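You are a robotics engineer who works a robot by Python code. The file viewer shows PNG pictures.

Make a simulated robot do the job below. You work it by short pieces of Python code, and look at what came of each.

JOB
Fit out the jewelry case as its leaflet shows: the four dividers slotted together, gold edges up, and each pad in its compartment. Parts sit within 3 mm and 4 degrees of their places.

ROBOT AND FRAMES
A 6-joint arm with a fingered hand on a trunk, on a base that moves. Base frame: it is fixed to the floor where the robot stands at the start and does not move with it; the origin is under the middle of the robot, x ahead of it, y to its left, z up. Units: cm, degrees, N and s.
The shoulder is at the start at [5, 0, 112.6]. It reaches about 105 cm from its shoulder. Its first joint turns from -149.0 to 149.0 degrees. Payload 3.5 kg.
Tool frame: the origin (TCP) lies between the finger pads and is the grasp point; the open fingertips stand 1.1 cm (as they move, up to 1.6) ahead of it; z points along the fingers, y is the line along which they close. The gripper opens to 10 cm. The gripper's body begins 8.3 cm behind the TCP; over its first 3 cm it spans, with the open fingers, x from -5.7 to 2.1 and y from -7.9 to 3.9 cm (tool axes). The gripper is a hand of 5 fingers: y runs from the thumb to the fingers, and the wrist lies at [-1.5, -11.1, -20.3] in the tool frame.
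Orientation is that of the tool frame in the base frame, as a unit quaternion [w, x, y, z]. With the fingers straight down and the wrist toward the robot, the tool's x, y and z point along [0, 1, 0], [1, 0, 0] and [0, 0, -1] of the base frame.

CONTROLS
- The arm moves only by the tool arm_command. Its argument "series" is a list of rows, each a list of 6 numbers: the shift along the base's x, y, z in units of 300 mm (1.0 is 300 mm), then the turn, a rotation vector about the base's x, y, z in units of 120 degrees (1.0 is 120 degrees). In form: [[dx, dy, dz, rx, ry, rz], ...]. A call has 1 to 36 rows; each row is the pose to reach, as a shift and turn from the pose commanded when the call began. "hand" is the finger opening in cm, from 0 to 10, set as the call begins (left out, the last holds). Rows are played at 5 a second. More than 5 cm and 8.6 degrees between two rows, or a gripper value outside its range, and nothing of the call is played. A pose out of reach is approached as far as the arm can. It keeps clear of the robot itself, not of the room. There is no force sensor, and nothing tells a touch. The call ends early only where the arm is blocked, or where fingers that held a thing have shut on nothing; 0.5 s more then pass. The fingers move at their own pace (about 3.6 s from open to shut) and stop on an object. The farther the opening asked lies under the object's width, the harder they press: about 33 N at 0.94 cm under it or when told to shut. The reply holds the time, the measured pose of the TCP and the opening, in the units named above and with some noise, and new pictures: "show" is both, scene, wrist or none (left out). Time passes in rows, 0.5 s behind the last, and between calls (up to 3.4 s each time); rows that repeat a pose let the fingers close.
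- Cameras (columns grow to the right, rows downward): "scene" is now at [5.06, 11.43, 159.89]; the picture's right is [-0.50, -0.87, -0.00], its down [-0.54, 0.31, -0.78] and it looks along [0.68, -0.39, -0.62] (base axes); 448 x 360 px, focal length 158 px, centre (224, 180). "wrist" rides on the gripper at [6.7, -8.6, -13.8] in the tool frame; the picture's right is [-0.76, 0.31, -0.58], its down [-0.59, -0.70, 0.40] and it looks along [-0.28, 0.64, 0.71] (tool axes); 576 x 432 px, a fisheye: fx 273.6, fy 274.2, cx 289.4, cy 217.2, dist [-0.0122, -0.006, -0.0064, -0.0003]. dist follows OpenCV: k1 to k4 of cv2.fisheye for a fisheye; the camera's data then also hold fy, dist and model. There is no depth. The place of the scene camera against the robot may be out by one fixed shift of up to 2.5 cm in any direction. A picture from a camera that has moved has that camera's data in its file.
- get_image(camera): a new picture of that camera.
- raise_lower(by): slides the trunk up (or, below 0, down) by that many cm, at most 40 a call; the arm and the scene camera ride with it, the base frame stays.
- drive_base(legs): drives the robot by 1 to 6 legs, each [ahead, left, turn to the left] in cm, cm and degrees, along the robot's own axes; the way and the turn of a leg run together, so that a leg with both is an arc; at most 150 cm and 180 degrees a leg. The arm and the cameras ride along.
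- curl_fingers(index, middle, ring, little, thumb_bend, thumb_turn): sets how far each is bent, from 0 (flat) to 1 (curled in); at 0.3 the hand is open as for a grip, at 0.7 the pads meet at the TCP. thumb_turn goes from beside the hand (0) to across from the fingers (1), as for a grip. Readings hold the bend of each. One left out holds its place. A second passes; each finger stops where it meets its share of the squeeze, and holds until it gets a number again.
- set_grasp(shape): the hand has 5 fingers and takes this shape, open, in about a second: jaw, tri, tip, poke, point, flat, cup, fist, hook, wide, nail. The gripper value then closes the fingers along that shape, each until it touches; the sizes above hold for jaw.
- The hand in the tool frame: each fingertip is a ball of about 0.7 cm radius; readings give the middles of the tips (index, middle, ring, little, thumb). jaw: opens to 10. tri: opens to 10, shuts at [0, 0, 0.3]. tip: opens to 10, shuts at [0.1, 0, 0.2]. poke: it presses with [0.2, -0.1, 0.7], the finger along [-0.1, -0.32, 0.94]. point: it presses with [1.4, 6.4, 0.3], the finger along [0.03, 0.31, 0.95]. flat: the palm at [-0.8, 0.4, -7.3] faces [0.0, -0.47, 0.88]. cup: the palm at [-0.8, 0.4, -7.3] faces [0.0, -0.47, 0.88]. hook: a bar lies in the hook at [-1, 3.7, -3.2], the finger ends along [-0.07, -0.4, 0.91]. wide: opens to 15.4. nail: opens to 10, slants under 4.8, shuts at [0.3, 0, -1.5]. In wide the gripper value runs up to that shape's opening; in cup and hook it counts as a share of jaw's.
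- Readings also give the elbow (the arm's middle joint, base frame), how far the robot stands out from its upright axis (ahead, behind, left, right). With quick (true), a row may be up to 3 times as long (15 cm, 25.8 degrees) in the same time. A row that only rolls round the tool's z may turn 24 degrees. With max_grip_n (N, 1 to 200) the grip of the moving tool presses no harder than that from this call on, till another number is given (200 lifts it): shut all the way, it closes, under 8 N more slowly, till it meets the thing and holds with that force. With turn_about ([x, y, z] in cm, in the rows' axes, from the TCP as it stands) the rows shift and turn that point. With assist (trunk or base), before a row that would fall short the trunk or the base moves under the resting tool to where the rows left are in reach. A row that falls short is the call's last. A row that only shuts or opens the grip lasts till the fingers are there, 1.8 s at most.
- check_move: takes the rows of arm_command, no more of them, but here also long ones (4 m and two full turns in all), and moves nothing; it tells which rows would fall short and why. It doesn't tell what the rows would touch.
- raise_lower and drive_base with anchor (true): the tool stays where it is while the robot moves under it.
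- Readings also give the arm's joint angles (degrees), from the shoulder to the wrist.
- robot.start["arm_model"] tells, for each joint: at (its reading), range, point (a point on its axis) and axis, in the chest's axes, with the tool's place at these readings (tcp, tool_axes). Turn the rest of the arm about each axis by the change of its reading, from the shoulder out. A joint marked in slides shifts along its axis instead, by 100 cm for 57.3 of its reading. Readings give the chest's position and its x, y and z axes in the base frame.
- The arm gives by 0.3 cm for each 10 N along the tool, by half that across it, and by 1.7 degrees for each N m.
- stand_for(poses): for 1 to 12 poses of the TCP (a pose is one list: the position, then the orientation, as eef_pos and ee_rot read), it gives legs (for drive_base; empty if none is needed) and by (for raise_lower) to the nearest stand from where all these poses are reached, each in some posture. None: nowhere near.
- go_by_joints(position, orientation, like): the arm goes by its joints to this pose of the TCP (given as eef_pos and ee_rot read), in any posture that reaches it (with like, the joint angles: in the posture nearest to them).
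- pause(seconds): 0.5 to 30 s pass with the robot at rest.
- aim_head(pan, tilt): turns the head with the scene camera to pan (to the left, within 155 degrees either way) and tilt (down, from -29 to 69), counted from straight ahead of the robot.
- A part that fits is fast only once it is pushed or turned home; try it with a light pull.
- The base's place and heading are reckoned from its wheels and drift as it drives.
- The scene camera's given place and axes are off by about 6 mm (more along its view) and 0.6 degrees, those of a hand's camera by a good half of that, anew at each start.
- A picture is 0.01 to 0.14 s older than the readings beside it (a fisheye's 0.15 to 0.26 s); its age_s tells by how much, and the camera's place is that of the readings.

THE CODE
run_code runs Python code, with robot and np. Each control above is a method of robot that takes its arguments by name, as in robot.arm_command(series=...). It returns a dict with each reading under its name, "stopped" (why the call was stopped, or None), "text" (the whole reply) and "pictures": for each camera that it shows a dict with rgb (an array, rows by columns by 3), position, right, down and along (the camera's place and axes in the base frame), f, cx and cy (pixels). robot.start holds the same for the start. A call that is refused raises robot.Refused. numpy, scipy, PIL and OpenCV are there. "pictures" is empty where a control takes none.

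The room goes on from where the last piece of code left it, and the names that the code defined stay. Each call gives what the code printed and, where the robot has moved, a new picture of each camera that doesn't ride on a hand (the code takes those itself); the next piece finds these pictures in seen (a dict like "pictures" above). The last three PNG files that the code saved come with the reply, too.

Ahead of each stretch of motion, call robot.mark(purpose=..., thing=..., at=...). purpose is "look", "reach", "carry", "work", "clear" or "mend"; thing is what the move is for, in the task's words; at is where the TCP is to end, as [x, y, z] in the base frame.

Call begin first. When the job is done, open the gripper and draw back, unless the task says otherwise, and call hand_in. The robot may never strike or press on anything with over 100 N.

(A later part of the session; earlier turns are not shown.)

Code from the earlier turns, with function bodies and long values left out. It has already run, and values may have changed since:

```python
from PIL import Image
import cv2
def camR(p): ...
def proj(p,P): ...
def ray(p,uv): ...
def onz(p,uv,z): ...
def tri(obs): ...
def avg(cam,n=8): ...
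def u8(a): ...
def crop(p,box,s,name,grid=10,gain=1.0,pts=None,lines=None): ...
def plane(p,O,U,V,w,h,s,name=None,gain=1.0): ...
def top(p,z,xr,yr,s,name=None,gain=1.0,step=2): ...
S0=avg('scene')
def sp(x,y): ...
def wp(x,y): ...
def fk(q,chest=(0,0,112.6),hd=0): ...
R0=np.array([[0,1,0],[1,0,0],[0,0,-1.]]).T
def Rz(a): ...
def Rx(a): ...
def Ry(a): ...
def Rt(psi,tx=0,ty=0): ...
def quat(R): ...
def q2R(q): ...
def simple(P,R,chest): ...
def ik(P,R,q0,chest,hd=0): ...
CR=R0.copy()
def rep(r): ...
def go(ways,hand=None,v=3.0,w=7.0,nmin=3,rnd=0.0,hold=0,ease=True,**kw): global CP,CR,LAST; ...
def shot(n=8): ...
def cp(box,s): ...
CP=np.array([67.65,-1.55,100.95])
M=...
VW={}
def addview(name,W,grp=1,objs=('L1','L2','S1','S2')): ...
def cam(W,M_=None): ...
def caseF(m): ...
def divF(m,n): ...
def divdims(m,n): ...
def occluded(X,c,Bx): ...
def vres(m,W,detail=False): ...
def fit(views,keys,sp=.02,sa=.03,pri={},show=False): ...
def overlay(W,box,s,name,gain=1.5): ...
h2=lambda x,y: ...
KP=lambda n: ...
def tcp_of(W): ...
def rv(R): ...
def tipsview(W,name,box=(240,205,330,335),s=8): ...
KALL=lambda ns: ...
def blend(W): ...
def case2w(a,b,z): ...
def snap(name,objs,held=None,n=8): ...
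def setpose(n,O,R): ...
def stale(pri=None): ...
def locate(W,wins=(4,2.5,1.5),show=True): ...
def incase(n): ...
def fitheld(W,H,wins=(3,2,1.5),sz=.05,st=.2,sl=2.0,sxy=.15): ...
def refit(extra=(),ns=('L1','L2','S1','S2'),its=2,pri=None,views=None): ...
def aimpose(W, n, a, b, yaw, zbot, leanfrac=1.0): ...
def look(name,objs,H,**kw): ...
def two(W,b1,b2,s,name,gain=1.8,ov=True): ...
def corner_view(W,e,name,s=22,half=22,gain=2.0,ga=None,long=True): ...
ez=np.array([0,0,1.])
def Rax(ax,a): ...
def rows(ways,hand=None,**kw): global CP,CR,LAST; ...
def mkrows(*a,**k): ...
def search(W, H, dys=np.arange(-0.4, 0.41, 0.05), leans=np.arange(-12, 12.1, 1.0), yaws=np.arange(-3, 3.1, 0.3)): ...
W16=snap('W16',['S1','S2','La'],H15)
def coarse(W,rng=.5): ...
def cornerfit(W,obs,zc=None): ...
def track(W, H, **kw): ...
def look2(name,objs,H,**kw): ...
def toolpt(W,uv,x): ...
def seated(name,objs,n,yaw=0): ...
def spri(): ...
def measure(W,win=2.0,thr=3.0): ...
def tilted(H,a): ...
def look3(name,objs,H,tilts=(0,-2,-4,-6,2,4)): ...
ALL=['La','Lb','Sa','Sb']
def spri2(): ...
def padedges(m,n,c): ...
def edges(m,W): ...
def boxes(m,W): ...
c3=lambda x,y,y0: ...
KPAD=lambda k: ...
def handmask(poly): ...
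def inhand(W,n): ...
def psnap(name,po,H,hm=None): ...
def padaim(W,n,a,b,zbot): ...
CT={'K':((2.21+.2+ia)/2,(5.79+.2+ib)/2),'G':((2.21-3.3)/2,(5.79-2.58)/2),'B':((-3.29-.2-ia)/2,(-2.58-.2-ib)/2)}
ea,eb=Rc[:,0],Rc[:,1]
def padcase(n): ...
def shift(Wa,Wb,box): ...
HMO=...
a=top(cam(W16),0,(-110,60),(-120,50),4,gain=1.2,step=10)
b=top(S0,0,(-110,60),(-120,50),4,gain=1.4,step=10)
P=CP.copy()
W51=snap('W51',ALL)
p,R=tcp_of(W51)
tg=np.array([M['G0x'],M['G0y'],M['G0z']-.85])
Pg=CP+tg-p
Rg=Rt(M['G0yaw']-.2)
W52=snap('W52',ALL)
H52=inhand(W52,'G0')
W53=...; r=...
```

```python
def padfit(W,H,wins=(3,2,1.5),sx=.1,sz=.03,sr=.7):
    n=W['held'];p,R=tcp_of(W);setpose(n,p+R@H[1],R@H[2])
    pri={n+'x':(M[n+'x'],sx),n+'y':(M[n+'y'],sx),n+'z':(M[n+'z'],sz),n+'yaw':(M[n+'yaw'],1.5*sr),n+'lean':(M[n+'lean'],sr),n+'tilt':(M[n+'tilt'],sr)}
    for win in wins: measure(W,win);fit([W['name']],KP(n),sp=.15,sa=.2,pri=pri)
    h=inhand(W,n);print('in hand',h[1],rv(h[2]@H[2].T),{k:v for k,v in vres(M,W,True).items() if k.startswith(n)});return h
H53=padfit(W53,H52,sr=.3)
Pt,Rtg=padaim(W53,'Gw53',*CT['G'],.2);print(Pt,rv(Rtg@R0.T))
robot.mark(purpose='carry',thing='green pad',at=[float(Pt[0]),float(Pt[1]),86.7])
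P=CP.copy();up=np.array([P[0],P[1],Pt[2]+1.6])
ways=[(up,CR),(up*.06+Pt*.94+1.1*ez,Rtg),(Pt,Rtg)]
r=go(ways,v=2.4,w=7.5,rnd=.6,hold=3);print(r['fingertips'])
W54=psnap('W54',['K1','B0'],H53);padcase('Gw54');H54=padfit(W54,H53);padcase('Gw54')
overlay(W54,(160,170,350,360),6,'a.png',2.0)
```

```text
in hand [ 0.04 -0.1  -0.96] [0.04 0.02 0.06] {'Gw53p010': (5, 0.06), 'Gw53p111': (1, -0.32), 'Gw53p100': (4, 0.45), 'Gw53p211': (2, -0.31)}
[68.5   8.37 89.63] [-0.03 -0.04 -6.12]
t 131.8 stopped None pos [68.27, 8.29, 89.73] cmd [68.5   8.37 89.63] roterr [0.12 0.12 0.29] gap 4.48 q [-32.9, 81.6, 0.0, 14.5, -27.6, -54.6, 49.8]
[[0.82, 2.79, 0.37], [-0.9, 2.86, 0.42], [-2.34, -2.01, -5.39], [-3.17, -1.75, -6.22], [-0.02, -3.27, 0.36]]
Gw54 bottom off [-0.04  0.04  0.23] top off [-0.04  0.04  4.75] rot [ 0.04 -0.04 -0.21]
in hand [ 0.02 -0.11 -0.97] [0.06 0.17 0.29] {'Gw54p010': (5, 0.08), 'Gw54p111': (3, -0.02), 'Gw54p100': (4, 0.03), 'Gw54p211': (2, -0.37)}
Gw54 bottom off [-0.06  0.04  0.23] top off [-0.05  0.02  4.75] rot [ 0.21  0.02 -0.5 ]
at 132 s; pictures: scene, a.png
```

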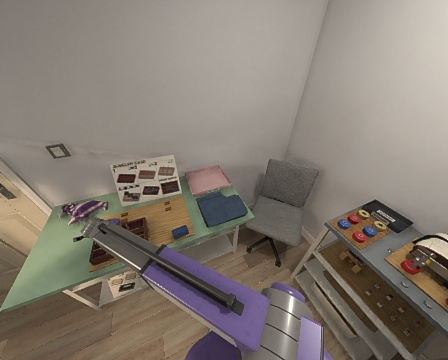

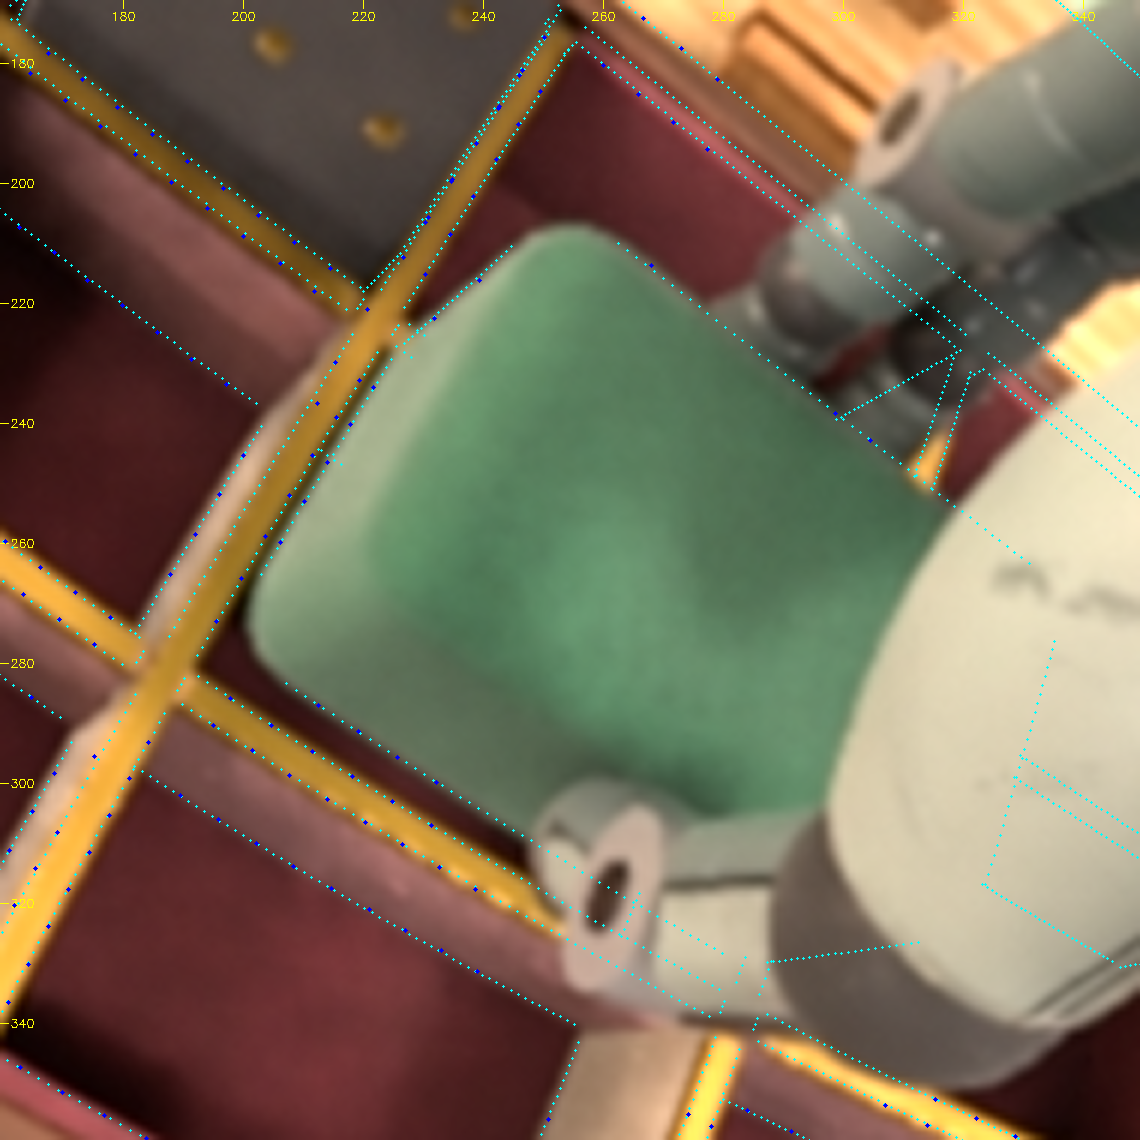

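```python
p,_=tcp_of(W54);print(p)
P=CP+.05*ea-.03*eb;R=Rz(.3)@CR
r=go([(P-.3*ez,R),(P-1.4*ez,R)],v=.8,hold=2)
W55=psnap('W55',['K1','B0'],H54);h=padfit(W55,H54);padcase('Gw55');s=shift(W54,W55,(225,215,275,285));print(s)
if np.abs(s[:2]).max()<1.5 and np.linalg.norm(h[1]-H54[1])<.12:
    r=go([(P-(p[2]-86.77)*ez,R)],v=.8,hold=1)
    W56=psnap('W56',['K1','B0'],H54);padcase('Gw56');print(shift(W54,W56,(225,215,275,285)))
    overlay(W56,(160,170,350,360),6,'a.png',2.0)
else: overlay(W55,(160,170,350,360),6,'a.png',2.0)
```

```text
[68.38  8.21 89.65]
t 133.1 stopped None pos [68.32, 8.19, 88.33] cmd [68.55  8.33 88.23] roterr [ 0.12  0.12 -0.01] gap 4.48 q [-32.8, 80.5, 0.0, 14.6, -27.9, -53.5, 50.3]
in hand [-0.02 -0.11 -0.97] [-0.    0.02 -0.09] {'Gw55p010': (5, 0.06), 'Gw55p111': (3, 0.02), 'Gw55p100': (4, -0.01), 'Gw55p211': (2, -0.18)}
Gw55 bottom off [ 0.1  -0.09 -1.13] top off [ 0.1  -0.12  3.39] rot [ 0.36  0.01 -0.41]
[ 6.47 -5.62  0.77]
at 133 s; pictures: scene, a.png
```

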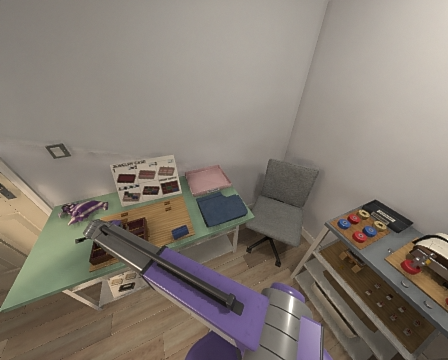

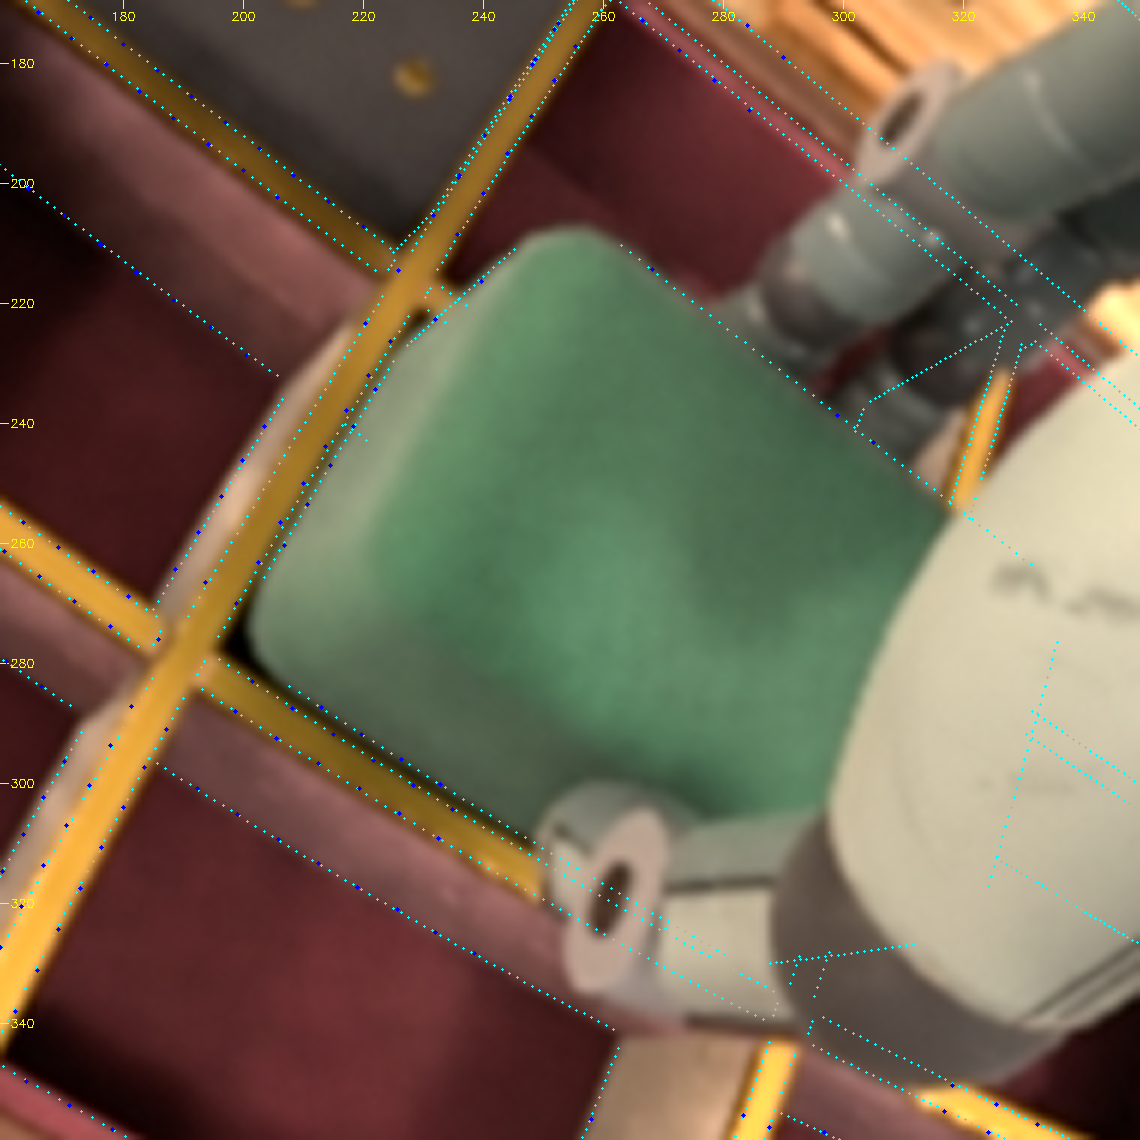

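```python
p,_=tcp_of(W55);print(p)
r=go([(CP-.04*ea+.06*eb-.4*ez,CR),(CP-.04*ea+.06*eb-(p[2]-86.77)*ez,CR)],v=.8,hold=1)
W56=psnap('W56',['K1','B0'],H54);h=padfit(W56,H54);padcase('Gw56')
overlay(W56,(160,170,350,360),6,'a.png',2.0)
if np.linalg.norm(h[1]-H54[1])<.15 and not r['stopped']:
    robot.mark(purpose='clear',thing='green pad',at=[68.3,8.2,90])
    r=go([(CP+.15*ez,CR)],hand=5.8,nmin=2,hold=1)
    setpose('G1',case2w(*CT['G'],M['zf']+M['Gh']),Rz(M['cyaw']))
    W57=snap('W57',ALL);W57['HM']=HMO;W57['po']=['K1','G1','B0'];locate(W57)
    print({k:v for k,v in vres(M,W57,True).items() if k[:2]=='G1'})
    overlay(W57,(160,170,350,360),6,'b.png',2.0)
```

```text
[68.52  8.09 88.28]
t 134.5 stopped None pos [68.53, 8.3, 86.68] cmd [68.51  8.4  86.72] roterr [ 0.12  0.12 -0.01] gap 4.48 q [-32.8, 79.3, 0.0, 14.9, -28.3, -52.5, 51.0]
in hand [-0.02 -0.12 -0.97] [ 0.03 -0.03  0.17] {'Gw56p111': (3, 0.1), 'Gw56p211': (1, -0.13)}
Gw56 bottom off [ 0.12 -0.01 -2.61] top off [ 0.12 -0.03  1.91] rot [ 0.28  0.03 -0.63]
t 136.5 stopped None pos [68.51, 8.43, 86.88] cmd [68.51  8.4  86.87] roterr [ 0.12  0.12 -0.01] gap 5.69 q [-32.8, 79.4, 0.0, 14.8, -28.3, -52.6, 51.0]
{'W57': (525, 0.15)}

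W57 [ 0.08 -0.09 -0.04  0.08  0.04  0.08]
{'G1p111': (8, -0.29)}
at 137 s; pictures: scene, a.png, b.png
```

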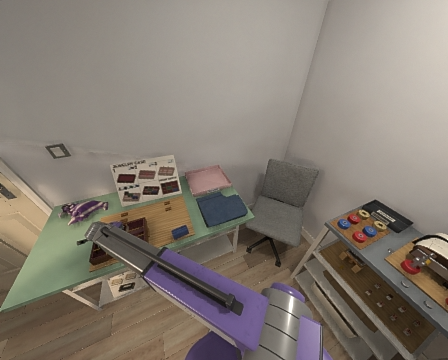

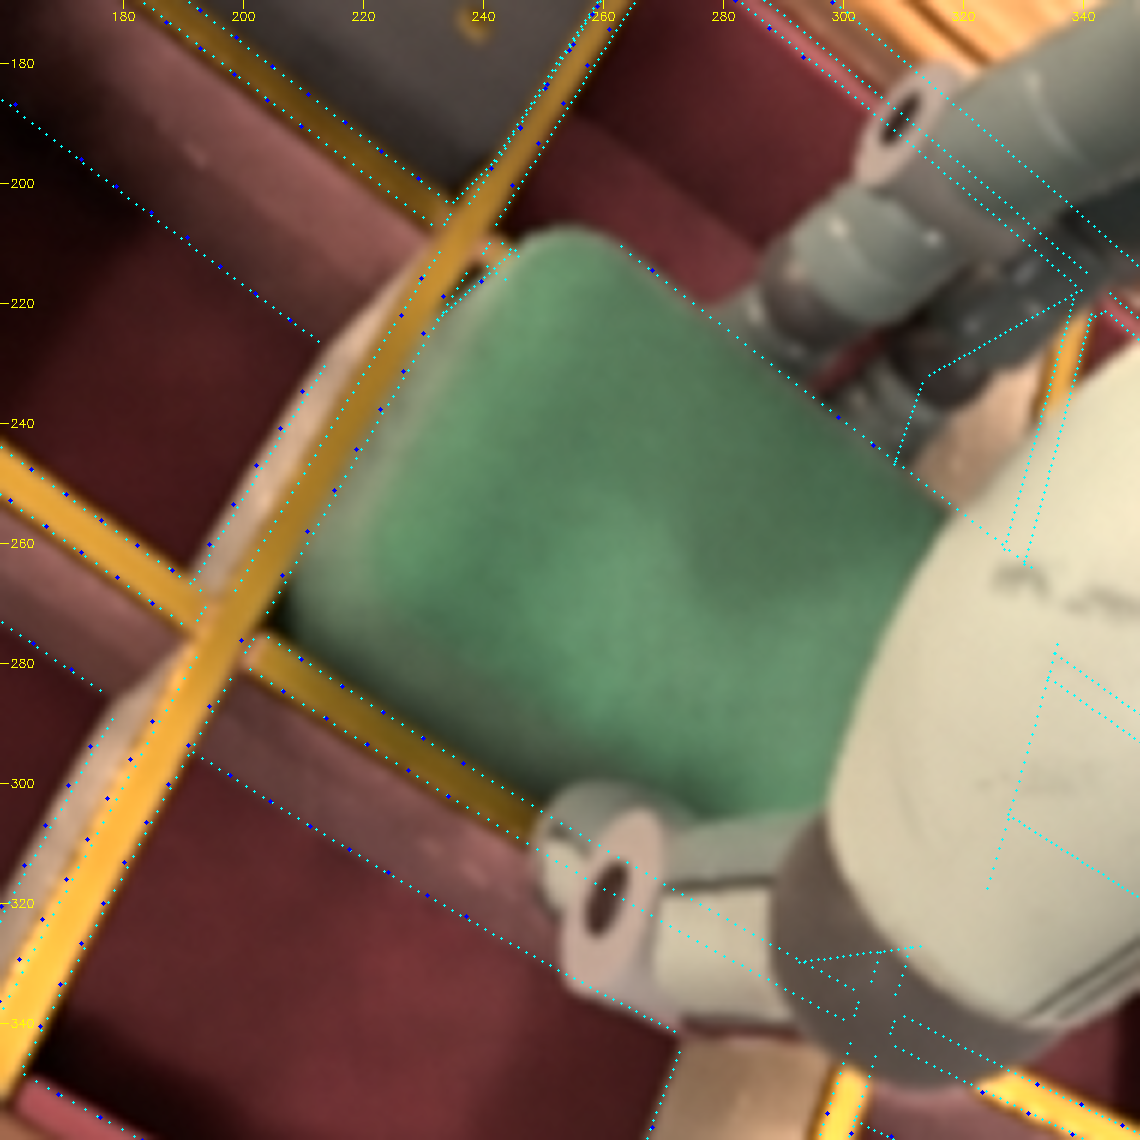

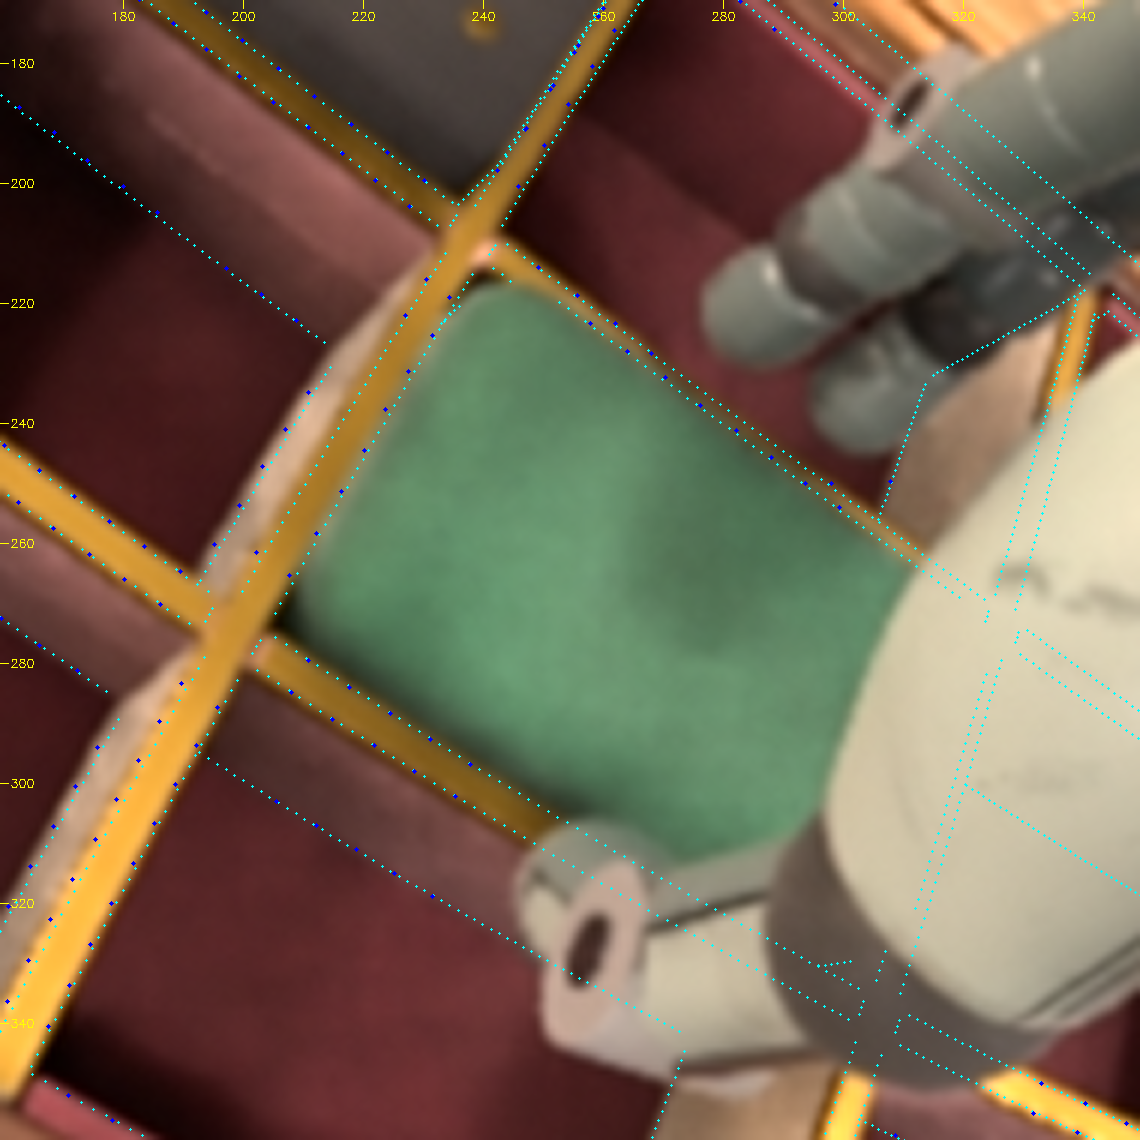

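```python
BV=['W0','W1','W2','W3','W16','W22','W39','W44','W51']
fit(BV,KP('B0')[:4]+['Bw','Bl'],sp=.07,sa=.1,pri=stale(),show=False);print([round(M[k],2) for k in KP('B0')[:4]+['Bw','Bl']])
tg=np.array([M['B0x'],M['B0y'],M['B0z']-.82])
robot.mark(purpose='reach',thing='blue pad',at=[float(x) for x in tg])
P=CP.copy();Pg=tg-(tcp_of(W52)[0]-W52['CP']);Rg=Rt(M['B0yaw']-.1)
ways=[(P+3*ez,CR),(Pg+4.6*ez,Rg),(Pg,Rg)]
c=robot.check_move(series=mkrows(ways,v=2.6,rnd=.8))['text'];print(c);assert c.startswith('every')
r=go(ways,v=2.6,rnd=.8,hold=3)
W58=snap('W58',ALL);W58['HM']=HMO;W58['po']=['K1','G1','B0'];locate(W58)
fit(BV+['W58'],KP('B0')[:4]+['Bw','Bl'],sp=.07,sa=.1,pri=stale(),show=False);print([round(M[k],2) for k in KP('B0')[:4]+['Bw','Bl']])
H58=inhand(W58,'B0');print(H58,{k:v for k,v in vres(M,W58,True).items() if k[:2]=='B0'})
overlay(W58,(160,170,370,360),6,'a.png',1.8)
if np.abs(H58[1][:2]).max()<.3 and -1.1<H58[1][2]<-.65:
    r=go([(CP,CR)],hand=3.4,nmin=4,max_grip_n=10);print(r['fingertips'])
    W59=psnap('W59',['K1','G1'],H58);H59=padfit(W59,H58,sr=.3)
    overlay(W59,(160,170,370,360),6,'b.png',1.8)
```

```text
[57.07, -23.63, 85.65, -0.97, 4.38, 9.04]
every row is in reach
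fingertips at the last pose, as now bent (base frame): [[60.7, -22.7, 84.5], [60.7, -24.4, 84.5], [55.4, -25.9, 89.0], [55.4, -26.8, 89.8], [53.4, -23.4, 84.6]]
t 140.8 stopped None pos [57.14, -23.64, 84.72] cmd [ 57.18 -23.42  84.83] roterr [0.16 0.16 0.58] gap 5.69 q [-7.5, 72.6, 0.0, 2.5, -8.5, -36.2, 13.7]
{'W58': (174, 0.2)}

W58 [ 0.11 -0.12  0.05  0.06 -0.   -0.05]
[57.07, -23.61, 85.69, -1.1, 4.41, 9.06]
('B', array([ 0.1 , -0.06, -0.89]), array([[-0.01,  1.  ,  0.  ],
       [ 1.  ,  0.01, -0.  ],
       [-0.  ,  0.  , -1.  ]])) {'B0p010': (6, 0.09), 'B0p111': (7, -0.14), 'B0p100': (7, 0.15), 'B0p211': (3, -0.07)}
t 142.8 stopped None pos [57.15, -23.65, 84.67] cmd [ 57.18 -23.42  84.83] roterr [0.16 0.16 0.58] gap 3.97 q [-7.5, 72.5, 0.0, 2.5, -8.5, -36.2, 13.7]
[[0.84, 2.6, 0.46], [-0.9, 2.54, 0.41], [-2.28, -2.04, -5.2], [-3.12, -1.77, -6.1], [-0.03, -2.91, 0.19]]
in hand [ 0.12 -0.16 -0.92] [0.13 0.06 0.04] {'Bw59p010': (6, 0.04), 'Bw59p111': (9, -0.19), 'Bw59p100': (7, 0.18), 'Bw59p211': (3, -0.06)}
at 143 s; pictures: scene, a.png, b.png
```

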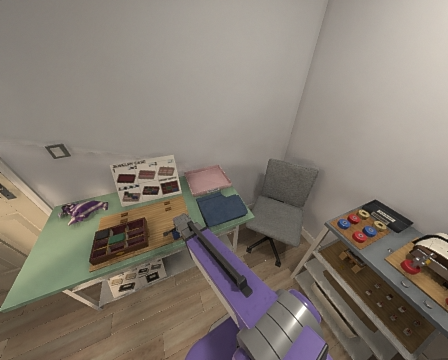

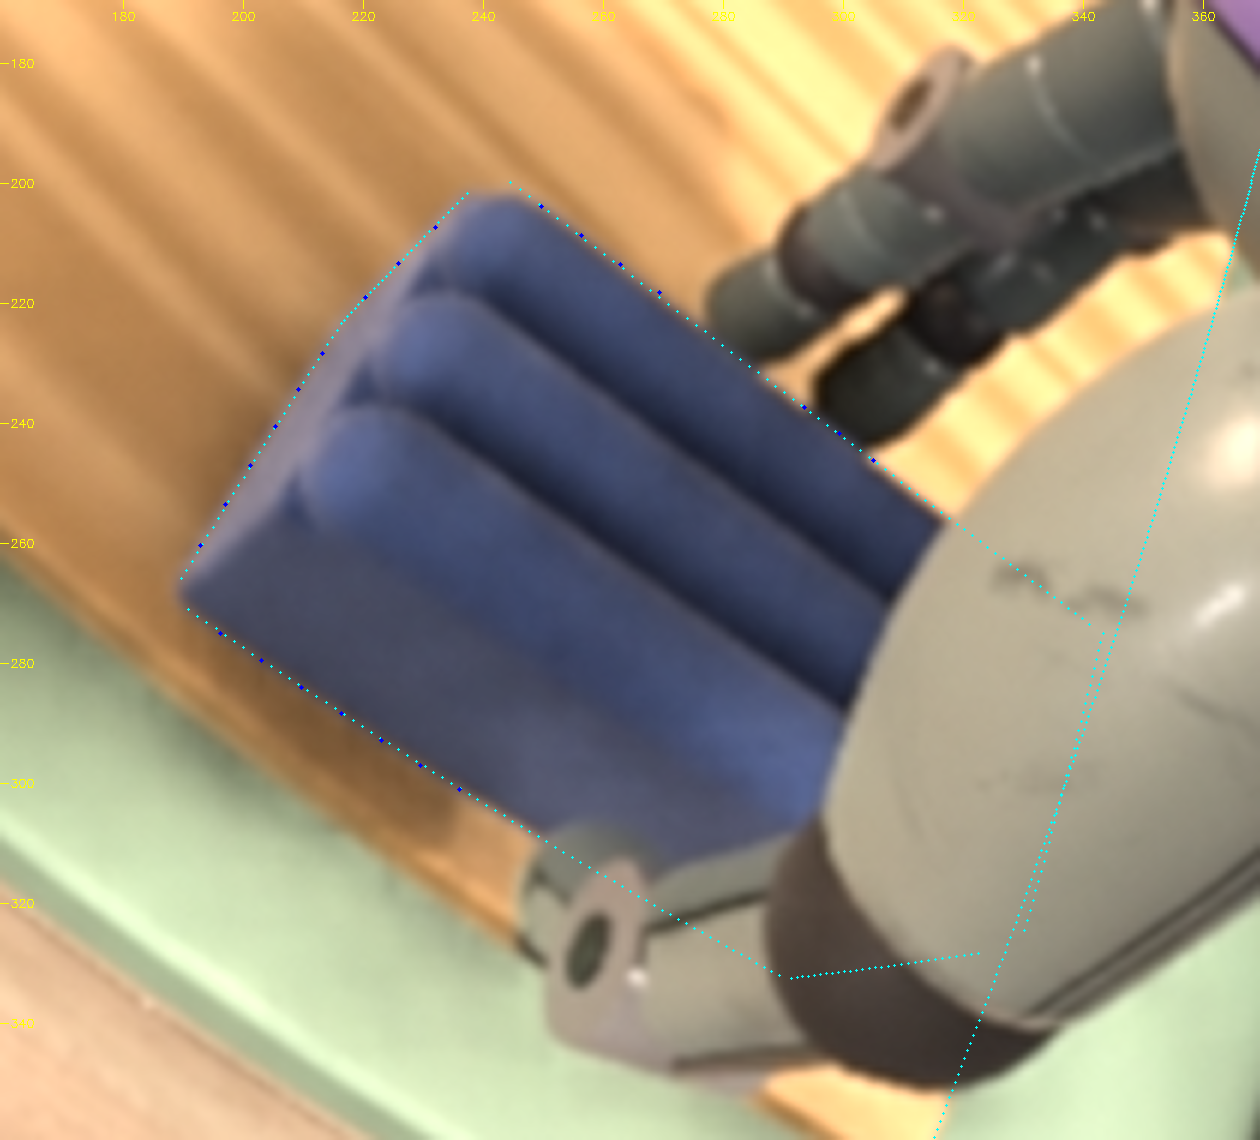

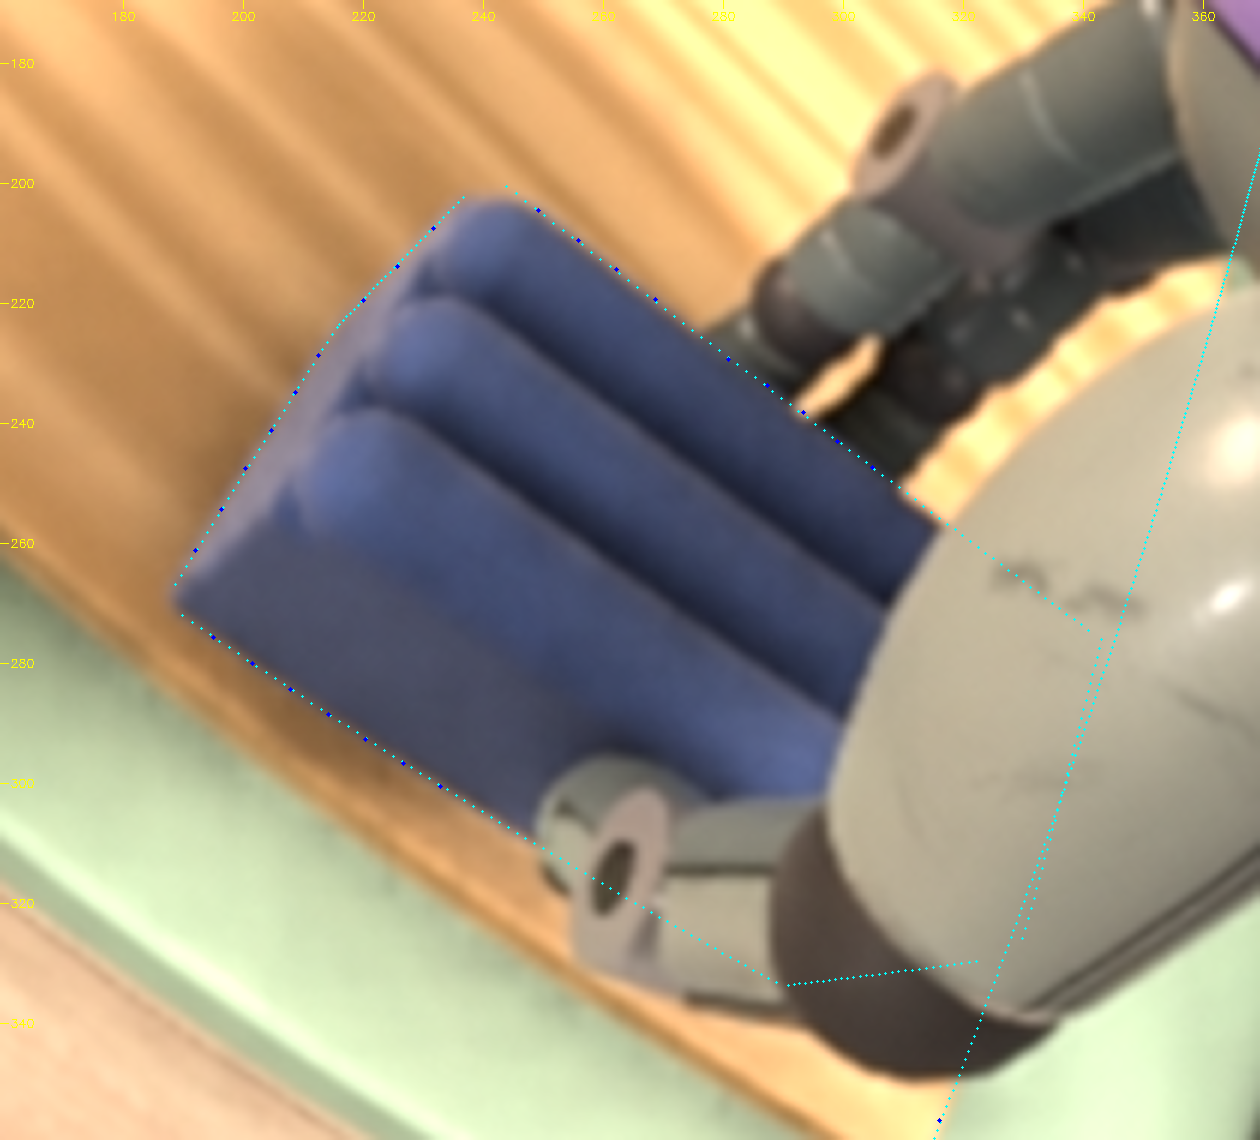

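```python
Pt,Rtg=padaim(W59,'Bw59',*CT['B'],.35);print(Pt,rv(Rtg@R0.T))
robot.mark(purpose='carry',thing='blue pad',at=[float(Pt[0]),float(Pt[1]),86.9])
P=CP.copy();up=np.array([P[0],P[1],Pt[2]+1.4])
ways=[(up,CR),(up*.06+Pt*.94+1.0*ez,Rtg),(Pt,Rtg)]
c=robot.check_move(series=mkrows(ways,v=2.4,rnd=.6))['text'];print(c);assert c.startswith('every')
r=go(ways,v=2.4,rnd=.6,hold=3);print(r['fingertips'])
W60=psnap('W60',['K1','G1'],H59);padcase('Bw60');H60=padfit(W60,H59);padcase('Bw60')
overlay(W60,(160,170,370,370),6,'a.png',2.0)
```

```text
[62.38 -0.03 89.91] [-0.04 -0.13 -5.91]
every row is in reach
fingertips at the last pose, as now bent (base frame): [[64.9, 0.5, 89.6], [64.7, -1.2, 89.6], [60.1, -2.2, 95.2], [60.2, -3.0, 96.1], [59.4, 0.2, 89.8]]
t 146.6 stopped None pos [62.43, -0.2, 90.1] cmd [62.38 -0.03 89.91] roterr [-0.03  0.22  0.56] gap 3.93 q [-29.4, 80.6, 0.0, 9.0, -26.1, -52.0, 46.2]
[[0.87, 2.44, 0.4], [-0.9, 2.54, 0.41], [-2.19, -1.91, -5.51], [-3.24, -1.72, -6.27], [-0.03, -2.91, 0.19]]
Bw60 bottom off [0.03 0.1  0.54] top off [0.03 0.1  5.09] rot [-0.1   0.02  0.05]
in hand [ 0.13 -0.17 -0.93] [ 0.2   0.27 -0.35] {'Bw60p010': (6, 0.12), 'Bw60p111': (9, -0.07), 'Bw60p100': (7, 0.05), 'Bw60p211': (3, -0.14)}
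Bw60 bottom off [0.   0.13 0.54] top off [0.02 0.12 5.09] rot [0.17 0.22 0.4 ]
at 147 s; pictures: scene, a.png
```

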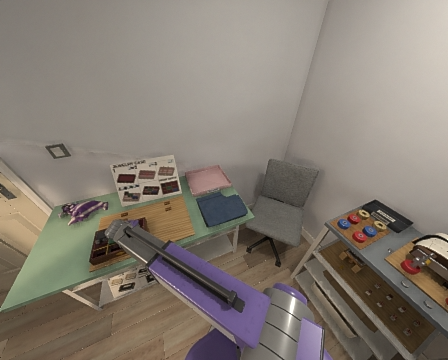

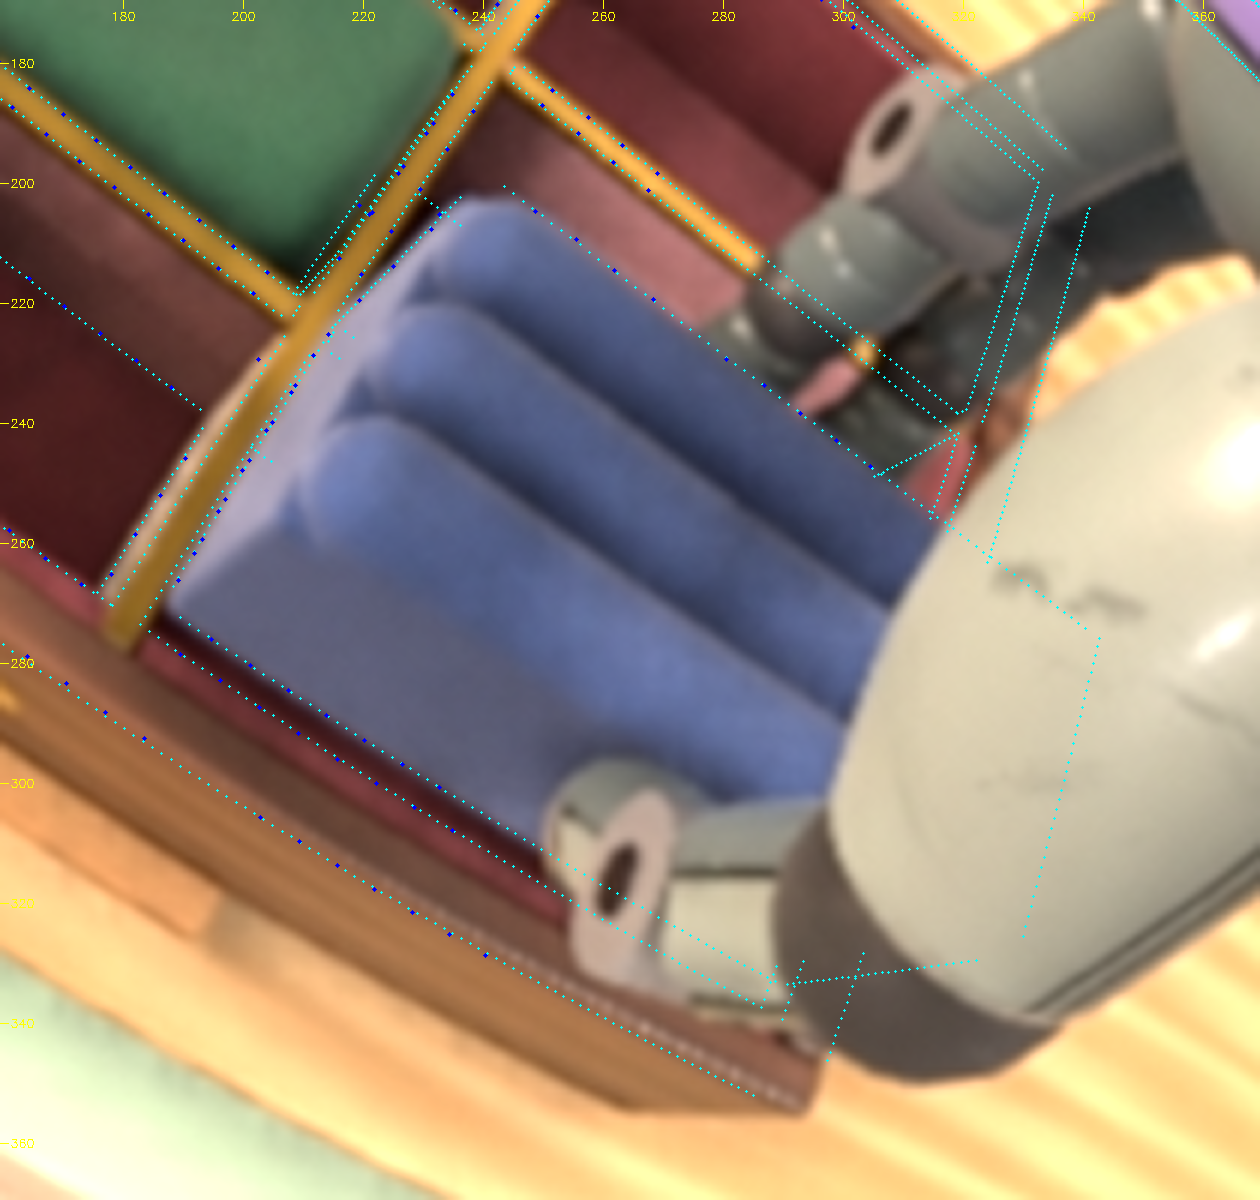

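```python
p,_=tcp_of(W60);print(p)
P=CP-.02*ea-.10*eb;R=Rz(-.35)@CR
r=go([(P-.25*ez,R),(P-1.4*ez,R)],v=.7,hold=2)
W61=psnap('W61',['K1','G1'],H60);h=padfit(W61,H60);padcase('Bw61');s=shift(W60,W61,(222,232,275,280));print(s)
overlay(W61,(160,170,370,370),6,'a.png',2.0)
```

```text
[62.39 -0.23 90.03]
t 148.1 stopped None pos [62.2, -0.13, 88.6] cmd [62.35 -0.12 88.51] roterr [-0.03  0.22  0.42] gap 3.93 q [-29.5, 79.3, 0.0, 9.2, -26.9, -51.1, 47.5]
in hand [ 0.11 -0.16 -0.93] [-0.04 -0.09  0.09] {'Bw61p010': (6, -0.11), 'Bw61p111': (9, 0.07), 'Bw61p211': (3, 0.25)}
Bw61 bottom off [-0.    0.02 -0.92] top off [0.01 0.02 3.63] rot [ 0.04  0.21 -0.2 ]
[ 0.16 -0.15  0.99]
at 148 s; pictures: scene, a.png
```

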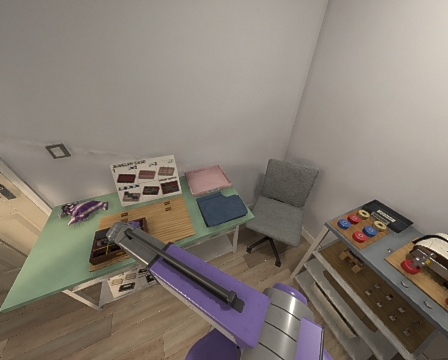

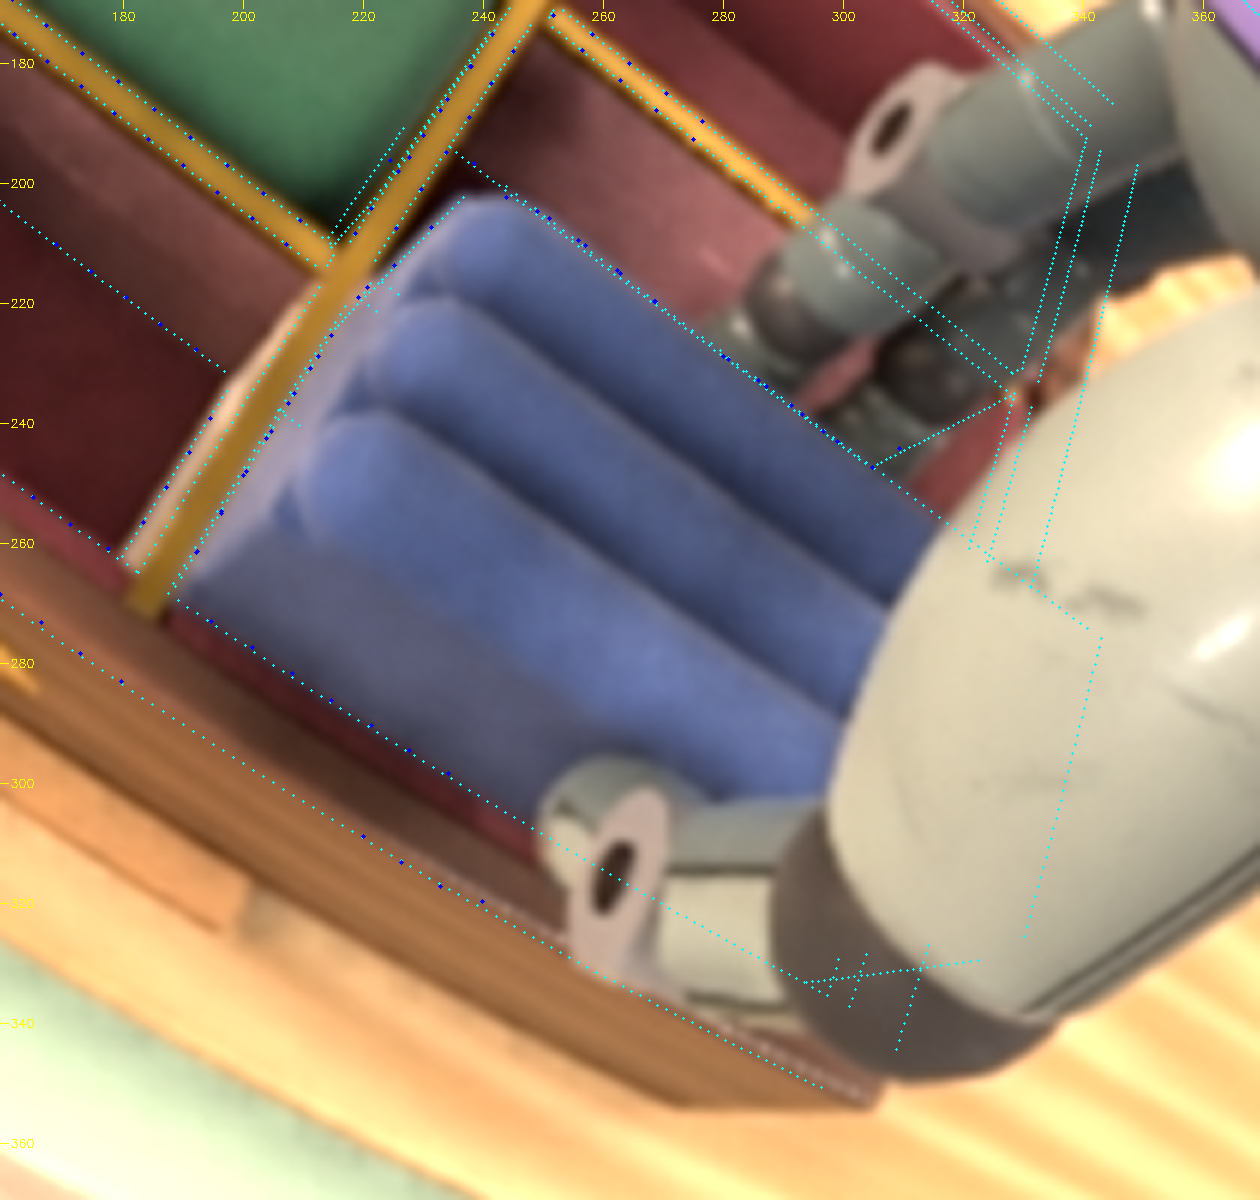

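```python
p,_=tcp_of(W61)
r=go([(CP-(p[2]-86.95)*ez,CR)],v=.8,hold=1)
W62=psnap('W62',['K1','G1'],H60);padcase('Bw62');s=shift(W60,W62,(222,232,275,280));print(s)
if np.abs(s[:2]).max()<1.5 and not r['stopped']:
    robot.mark(purpose='clear',thing='blue pad',at=[64,-3,101])
    r=go([(CP+.2*ez,CR)],hand=5.4,nmin=2,hold=1)
    setpose('B1',case2w(*CT['B'],M['zf']+4.5),Rz(M['cyaw']))
    W63=snap('W63',ALL);W63['HM']=HMO;W63['po']=['K1','G1','B1'];locate(W63)
    print({k:v for k,v in vres(M,W63,True).items() if k[:2]=='B1'})
    overlay(W63,(160,170,370,370),6,'b.png',2.0)
else: overlay(W62,(160,170,370,370),6,'a.png',2.0)
```

```text
t 149.4 stopped None pos [62.29, -0.23, 87.16] cmd [62.35 -0.12 86.89] roterr [-0.11  0.3   0.42] gap 3.93 q [-29.5, 78.0, 0.0, 9.3, -27.3, -50.0, 48.2]
Bw62 bottom off [-0.04  0.01 -2.33] top off [-0.02  0.    2.22] rot [ 0.13  0.24 -0.06]
[ 0.17 -0.14  0.98]
t 151.3 stopped None pos [62.31, -0.18, 87.16] cmd [62.35 -0.12 87.09] roterr [-0.11  0.3   0.42] gap 5.42 q [-29.5, 78.1, 0.0, 9.3, -27.4, -50.0, 48.3]
{'W63': (455, 0.2)}

W63 [ 0.12 -0.09 -0.07  0.08 -0.08  0.  ]
{'B1p111': (10, 0.56)}
at 151 s; pictures: scene, b.png
```

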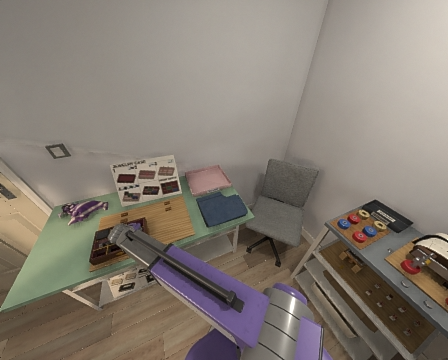

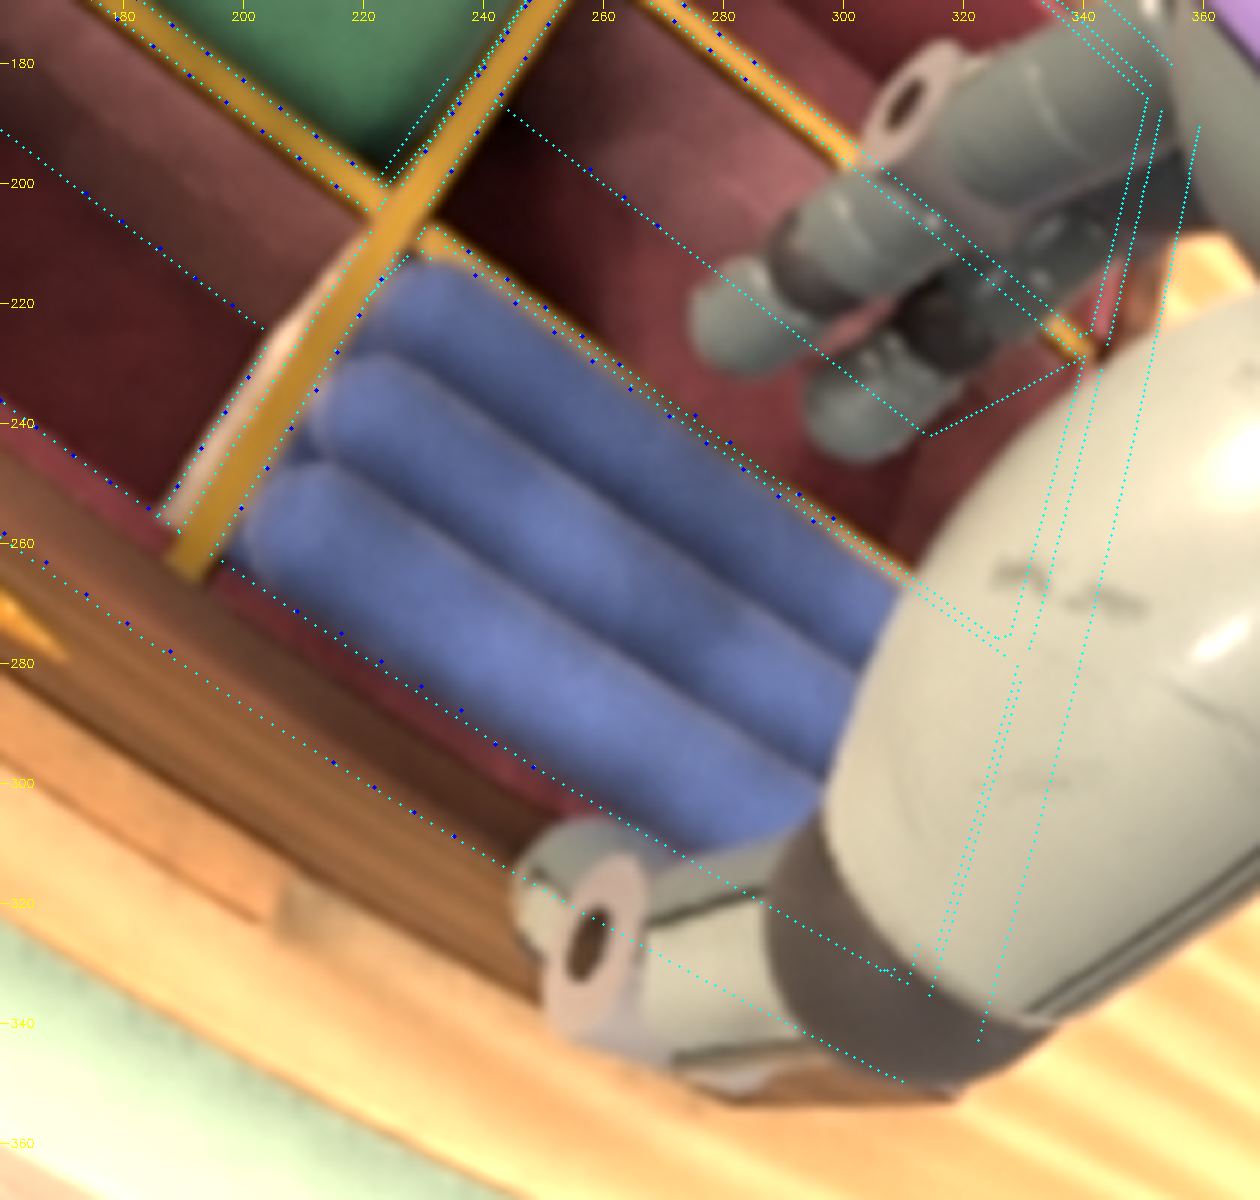

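```python
robot.mark(purpose='clear',thing='jewelry case',at=[59.5,-2,103])
ways=[(CP+3*ez,CR),((59.5,-2,103),CR)]
c=robot.check_move(series=mkrows(ways,v=2.8,rnd=.8))['text'];assert c.startswith('every')
r=go(ways,v=2.8,rnd=.8,hand=10,hold=2)
W64=snap('W64',ALL);W64['HM']=handmask([(335,345),(305,354),(270,374),(240,370),(212,350),(240,335),(285,305),(300,262),(316,244),(286,212),(288,195),(320,168)]);W64['po']=['K1','G1','B1'];locate(W64)
FV=['W57','W58','W60','W63','W64']
for v in ('W60',): VW[v]['po']=['K1','G1','Bw60']
keys=sum([KP(n) for n in ALL],[])+sum([KP(n)[:4] for n in ('K1','G1','B1')],[])
for it in range(3):
    for v in FV: measure(VW[v],2 if it==0 else 1.5)
    fit(FV,keys,sp=.15,sa=.2,pri={'Sax':(M['Sax'],.05),'Sbx':(M['Sbx'],.05)},show=it==2)
for n in ALL: incase(n)
for n in ('K1','G1','B1'): padcase(n)
crop(W64,(0,0,576,432),2,'a.png',gain=1.4,grid=0)
O=case2w(10.5,14.5,M['zr']);a=plane(cam(W64),O,-eb,-ea,29,21,35,'b.png',gain=1.6)
```

```text
t 153.4 stopped None pos [59.34, -2.21, 103.06] cmd [ 59.5  -2.  103. ] roterr [-0.11  0.14  0.26] gap 9.91 q [-29.3, 92.6, 0.0, 6.5, -23.1, -63.1, 40.7]
{'W64': (413, 0.17)}

W64 [ 0.07  0.01 -0.08 -0.03 -0.02  0.05]
{'W57': (524, 0.14), 'W58': (175, 0.18), 'W60': (447, 0.12), 'W63': (446, 0.14), 'W64': (408, 0.13)}
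Lax=70.97(0.32) Lay=6.19(2.98) Laz=85.47(0.06) Layaw=-6.10(0.33) Lalean=-0.18(0.53) Latilt=-0.31(0.39) Lbx=65.44(0.02) Lby=7.03(0.02) Lbz=85.53(0.03) Lbyaw=-5.92(0.11) Lblean=-0.13(0.25) Lbtilt=-0.13(0.21) Sax=69.30(0.05) Say=12.36(0.01) Saz=85.55(0.03) Sayaw=84.09(0.08) Salean=-0.17(0.21) Satilt=-0.06(0.28) Sbx=68.43(0.05) Sby=3.99(0.01) Sbz=85.54(0.07) Sbyaw=84.31(0.12) Sblean=-0.21(0.25) Sbtilt=-0.43(0.60) K1x=74.71(0.06) K1y=14.96(0.02) K1z=86.51(0.04) K1yaw=-6.07(0.53) G1x=68.23(0.05) G1y=8.19(0.02) G1z=86.66(0.05) G1yaw=-5.90(0.55) B1x=62.14(0.09) B1y=-0.05(0.12) B1z=86.55(0.14) B1yaw=-5.59(0.47)
W57 [ 0.1  -0.04 -0.05 -0.    0.07  0.05]
W58 [ 0.12 -0.09  0.05  0.03  0.   -0.09]
W60 [ 0.05  0.01  0.01  0.04 -0.06 -0.03]
W63 [ 0.12 -0.09 -0.04  0.07 -0.03 -0.  ]
W64 [ 0.07  0.02 -0.06 -0.04 -0.    0.06]
La bottom ends [ 2.33 12.15 -4.02] [  2.28 -12.45  -3.89] top ends [ 2.32 12.17 -0.46] [  2.27 -12.43  -0.32] | ga -3.31 2.18 gb 5.82 -2.61 walls 8.4 12.37
Lb bottom ends [-3.3  12.42 -3.92] [ -3.27 -12.18  -3.86] top ends [-3.31 12.43 -0.35] [ -3.28 -12.17  -0.3 ] | ga -3.31 2.18 gb 5.82 -2.61 walls 8.4 12.37
Sa bottom ends [-8.34  5.83 -3.9 ] [ 8.33  5.86 -3.88] top ends [-8.34  5.82 -0.32] [ 8.33  5.84 -0.3 ] | ga -3.31 2.18 gb 5.82 -2.61 walls 8.4 12.37
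Sb bottom ends [-8.31 -2.61 -3.96] [ 8.36 -2.52 -3.83] top ends [-8.33 -2.62 -0.38] [ 8.33 -2.53 -0.25] | ga -3.31 2.18 gb 5.82 -2.61 walls 8.4 12.37
K1 bottom off [-0.11 -0.01 -3.85] top off [-0.11 -0.01  0.65] rot [ 0.    0.   -0.09]
G1 bottom off [-0.1  -0.03 -3.72] top off [-0.1  -0.03  0.8 ] rot [0.   0.   0.08]
B1 bottom off [-0.08  0.13 -3.86] top off [-0.08  0.13  0.69] rot [0.   0.   0.39]
at 153 s; pictures: scene, a.png, b.png
```

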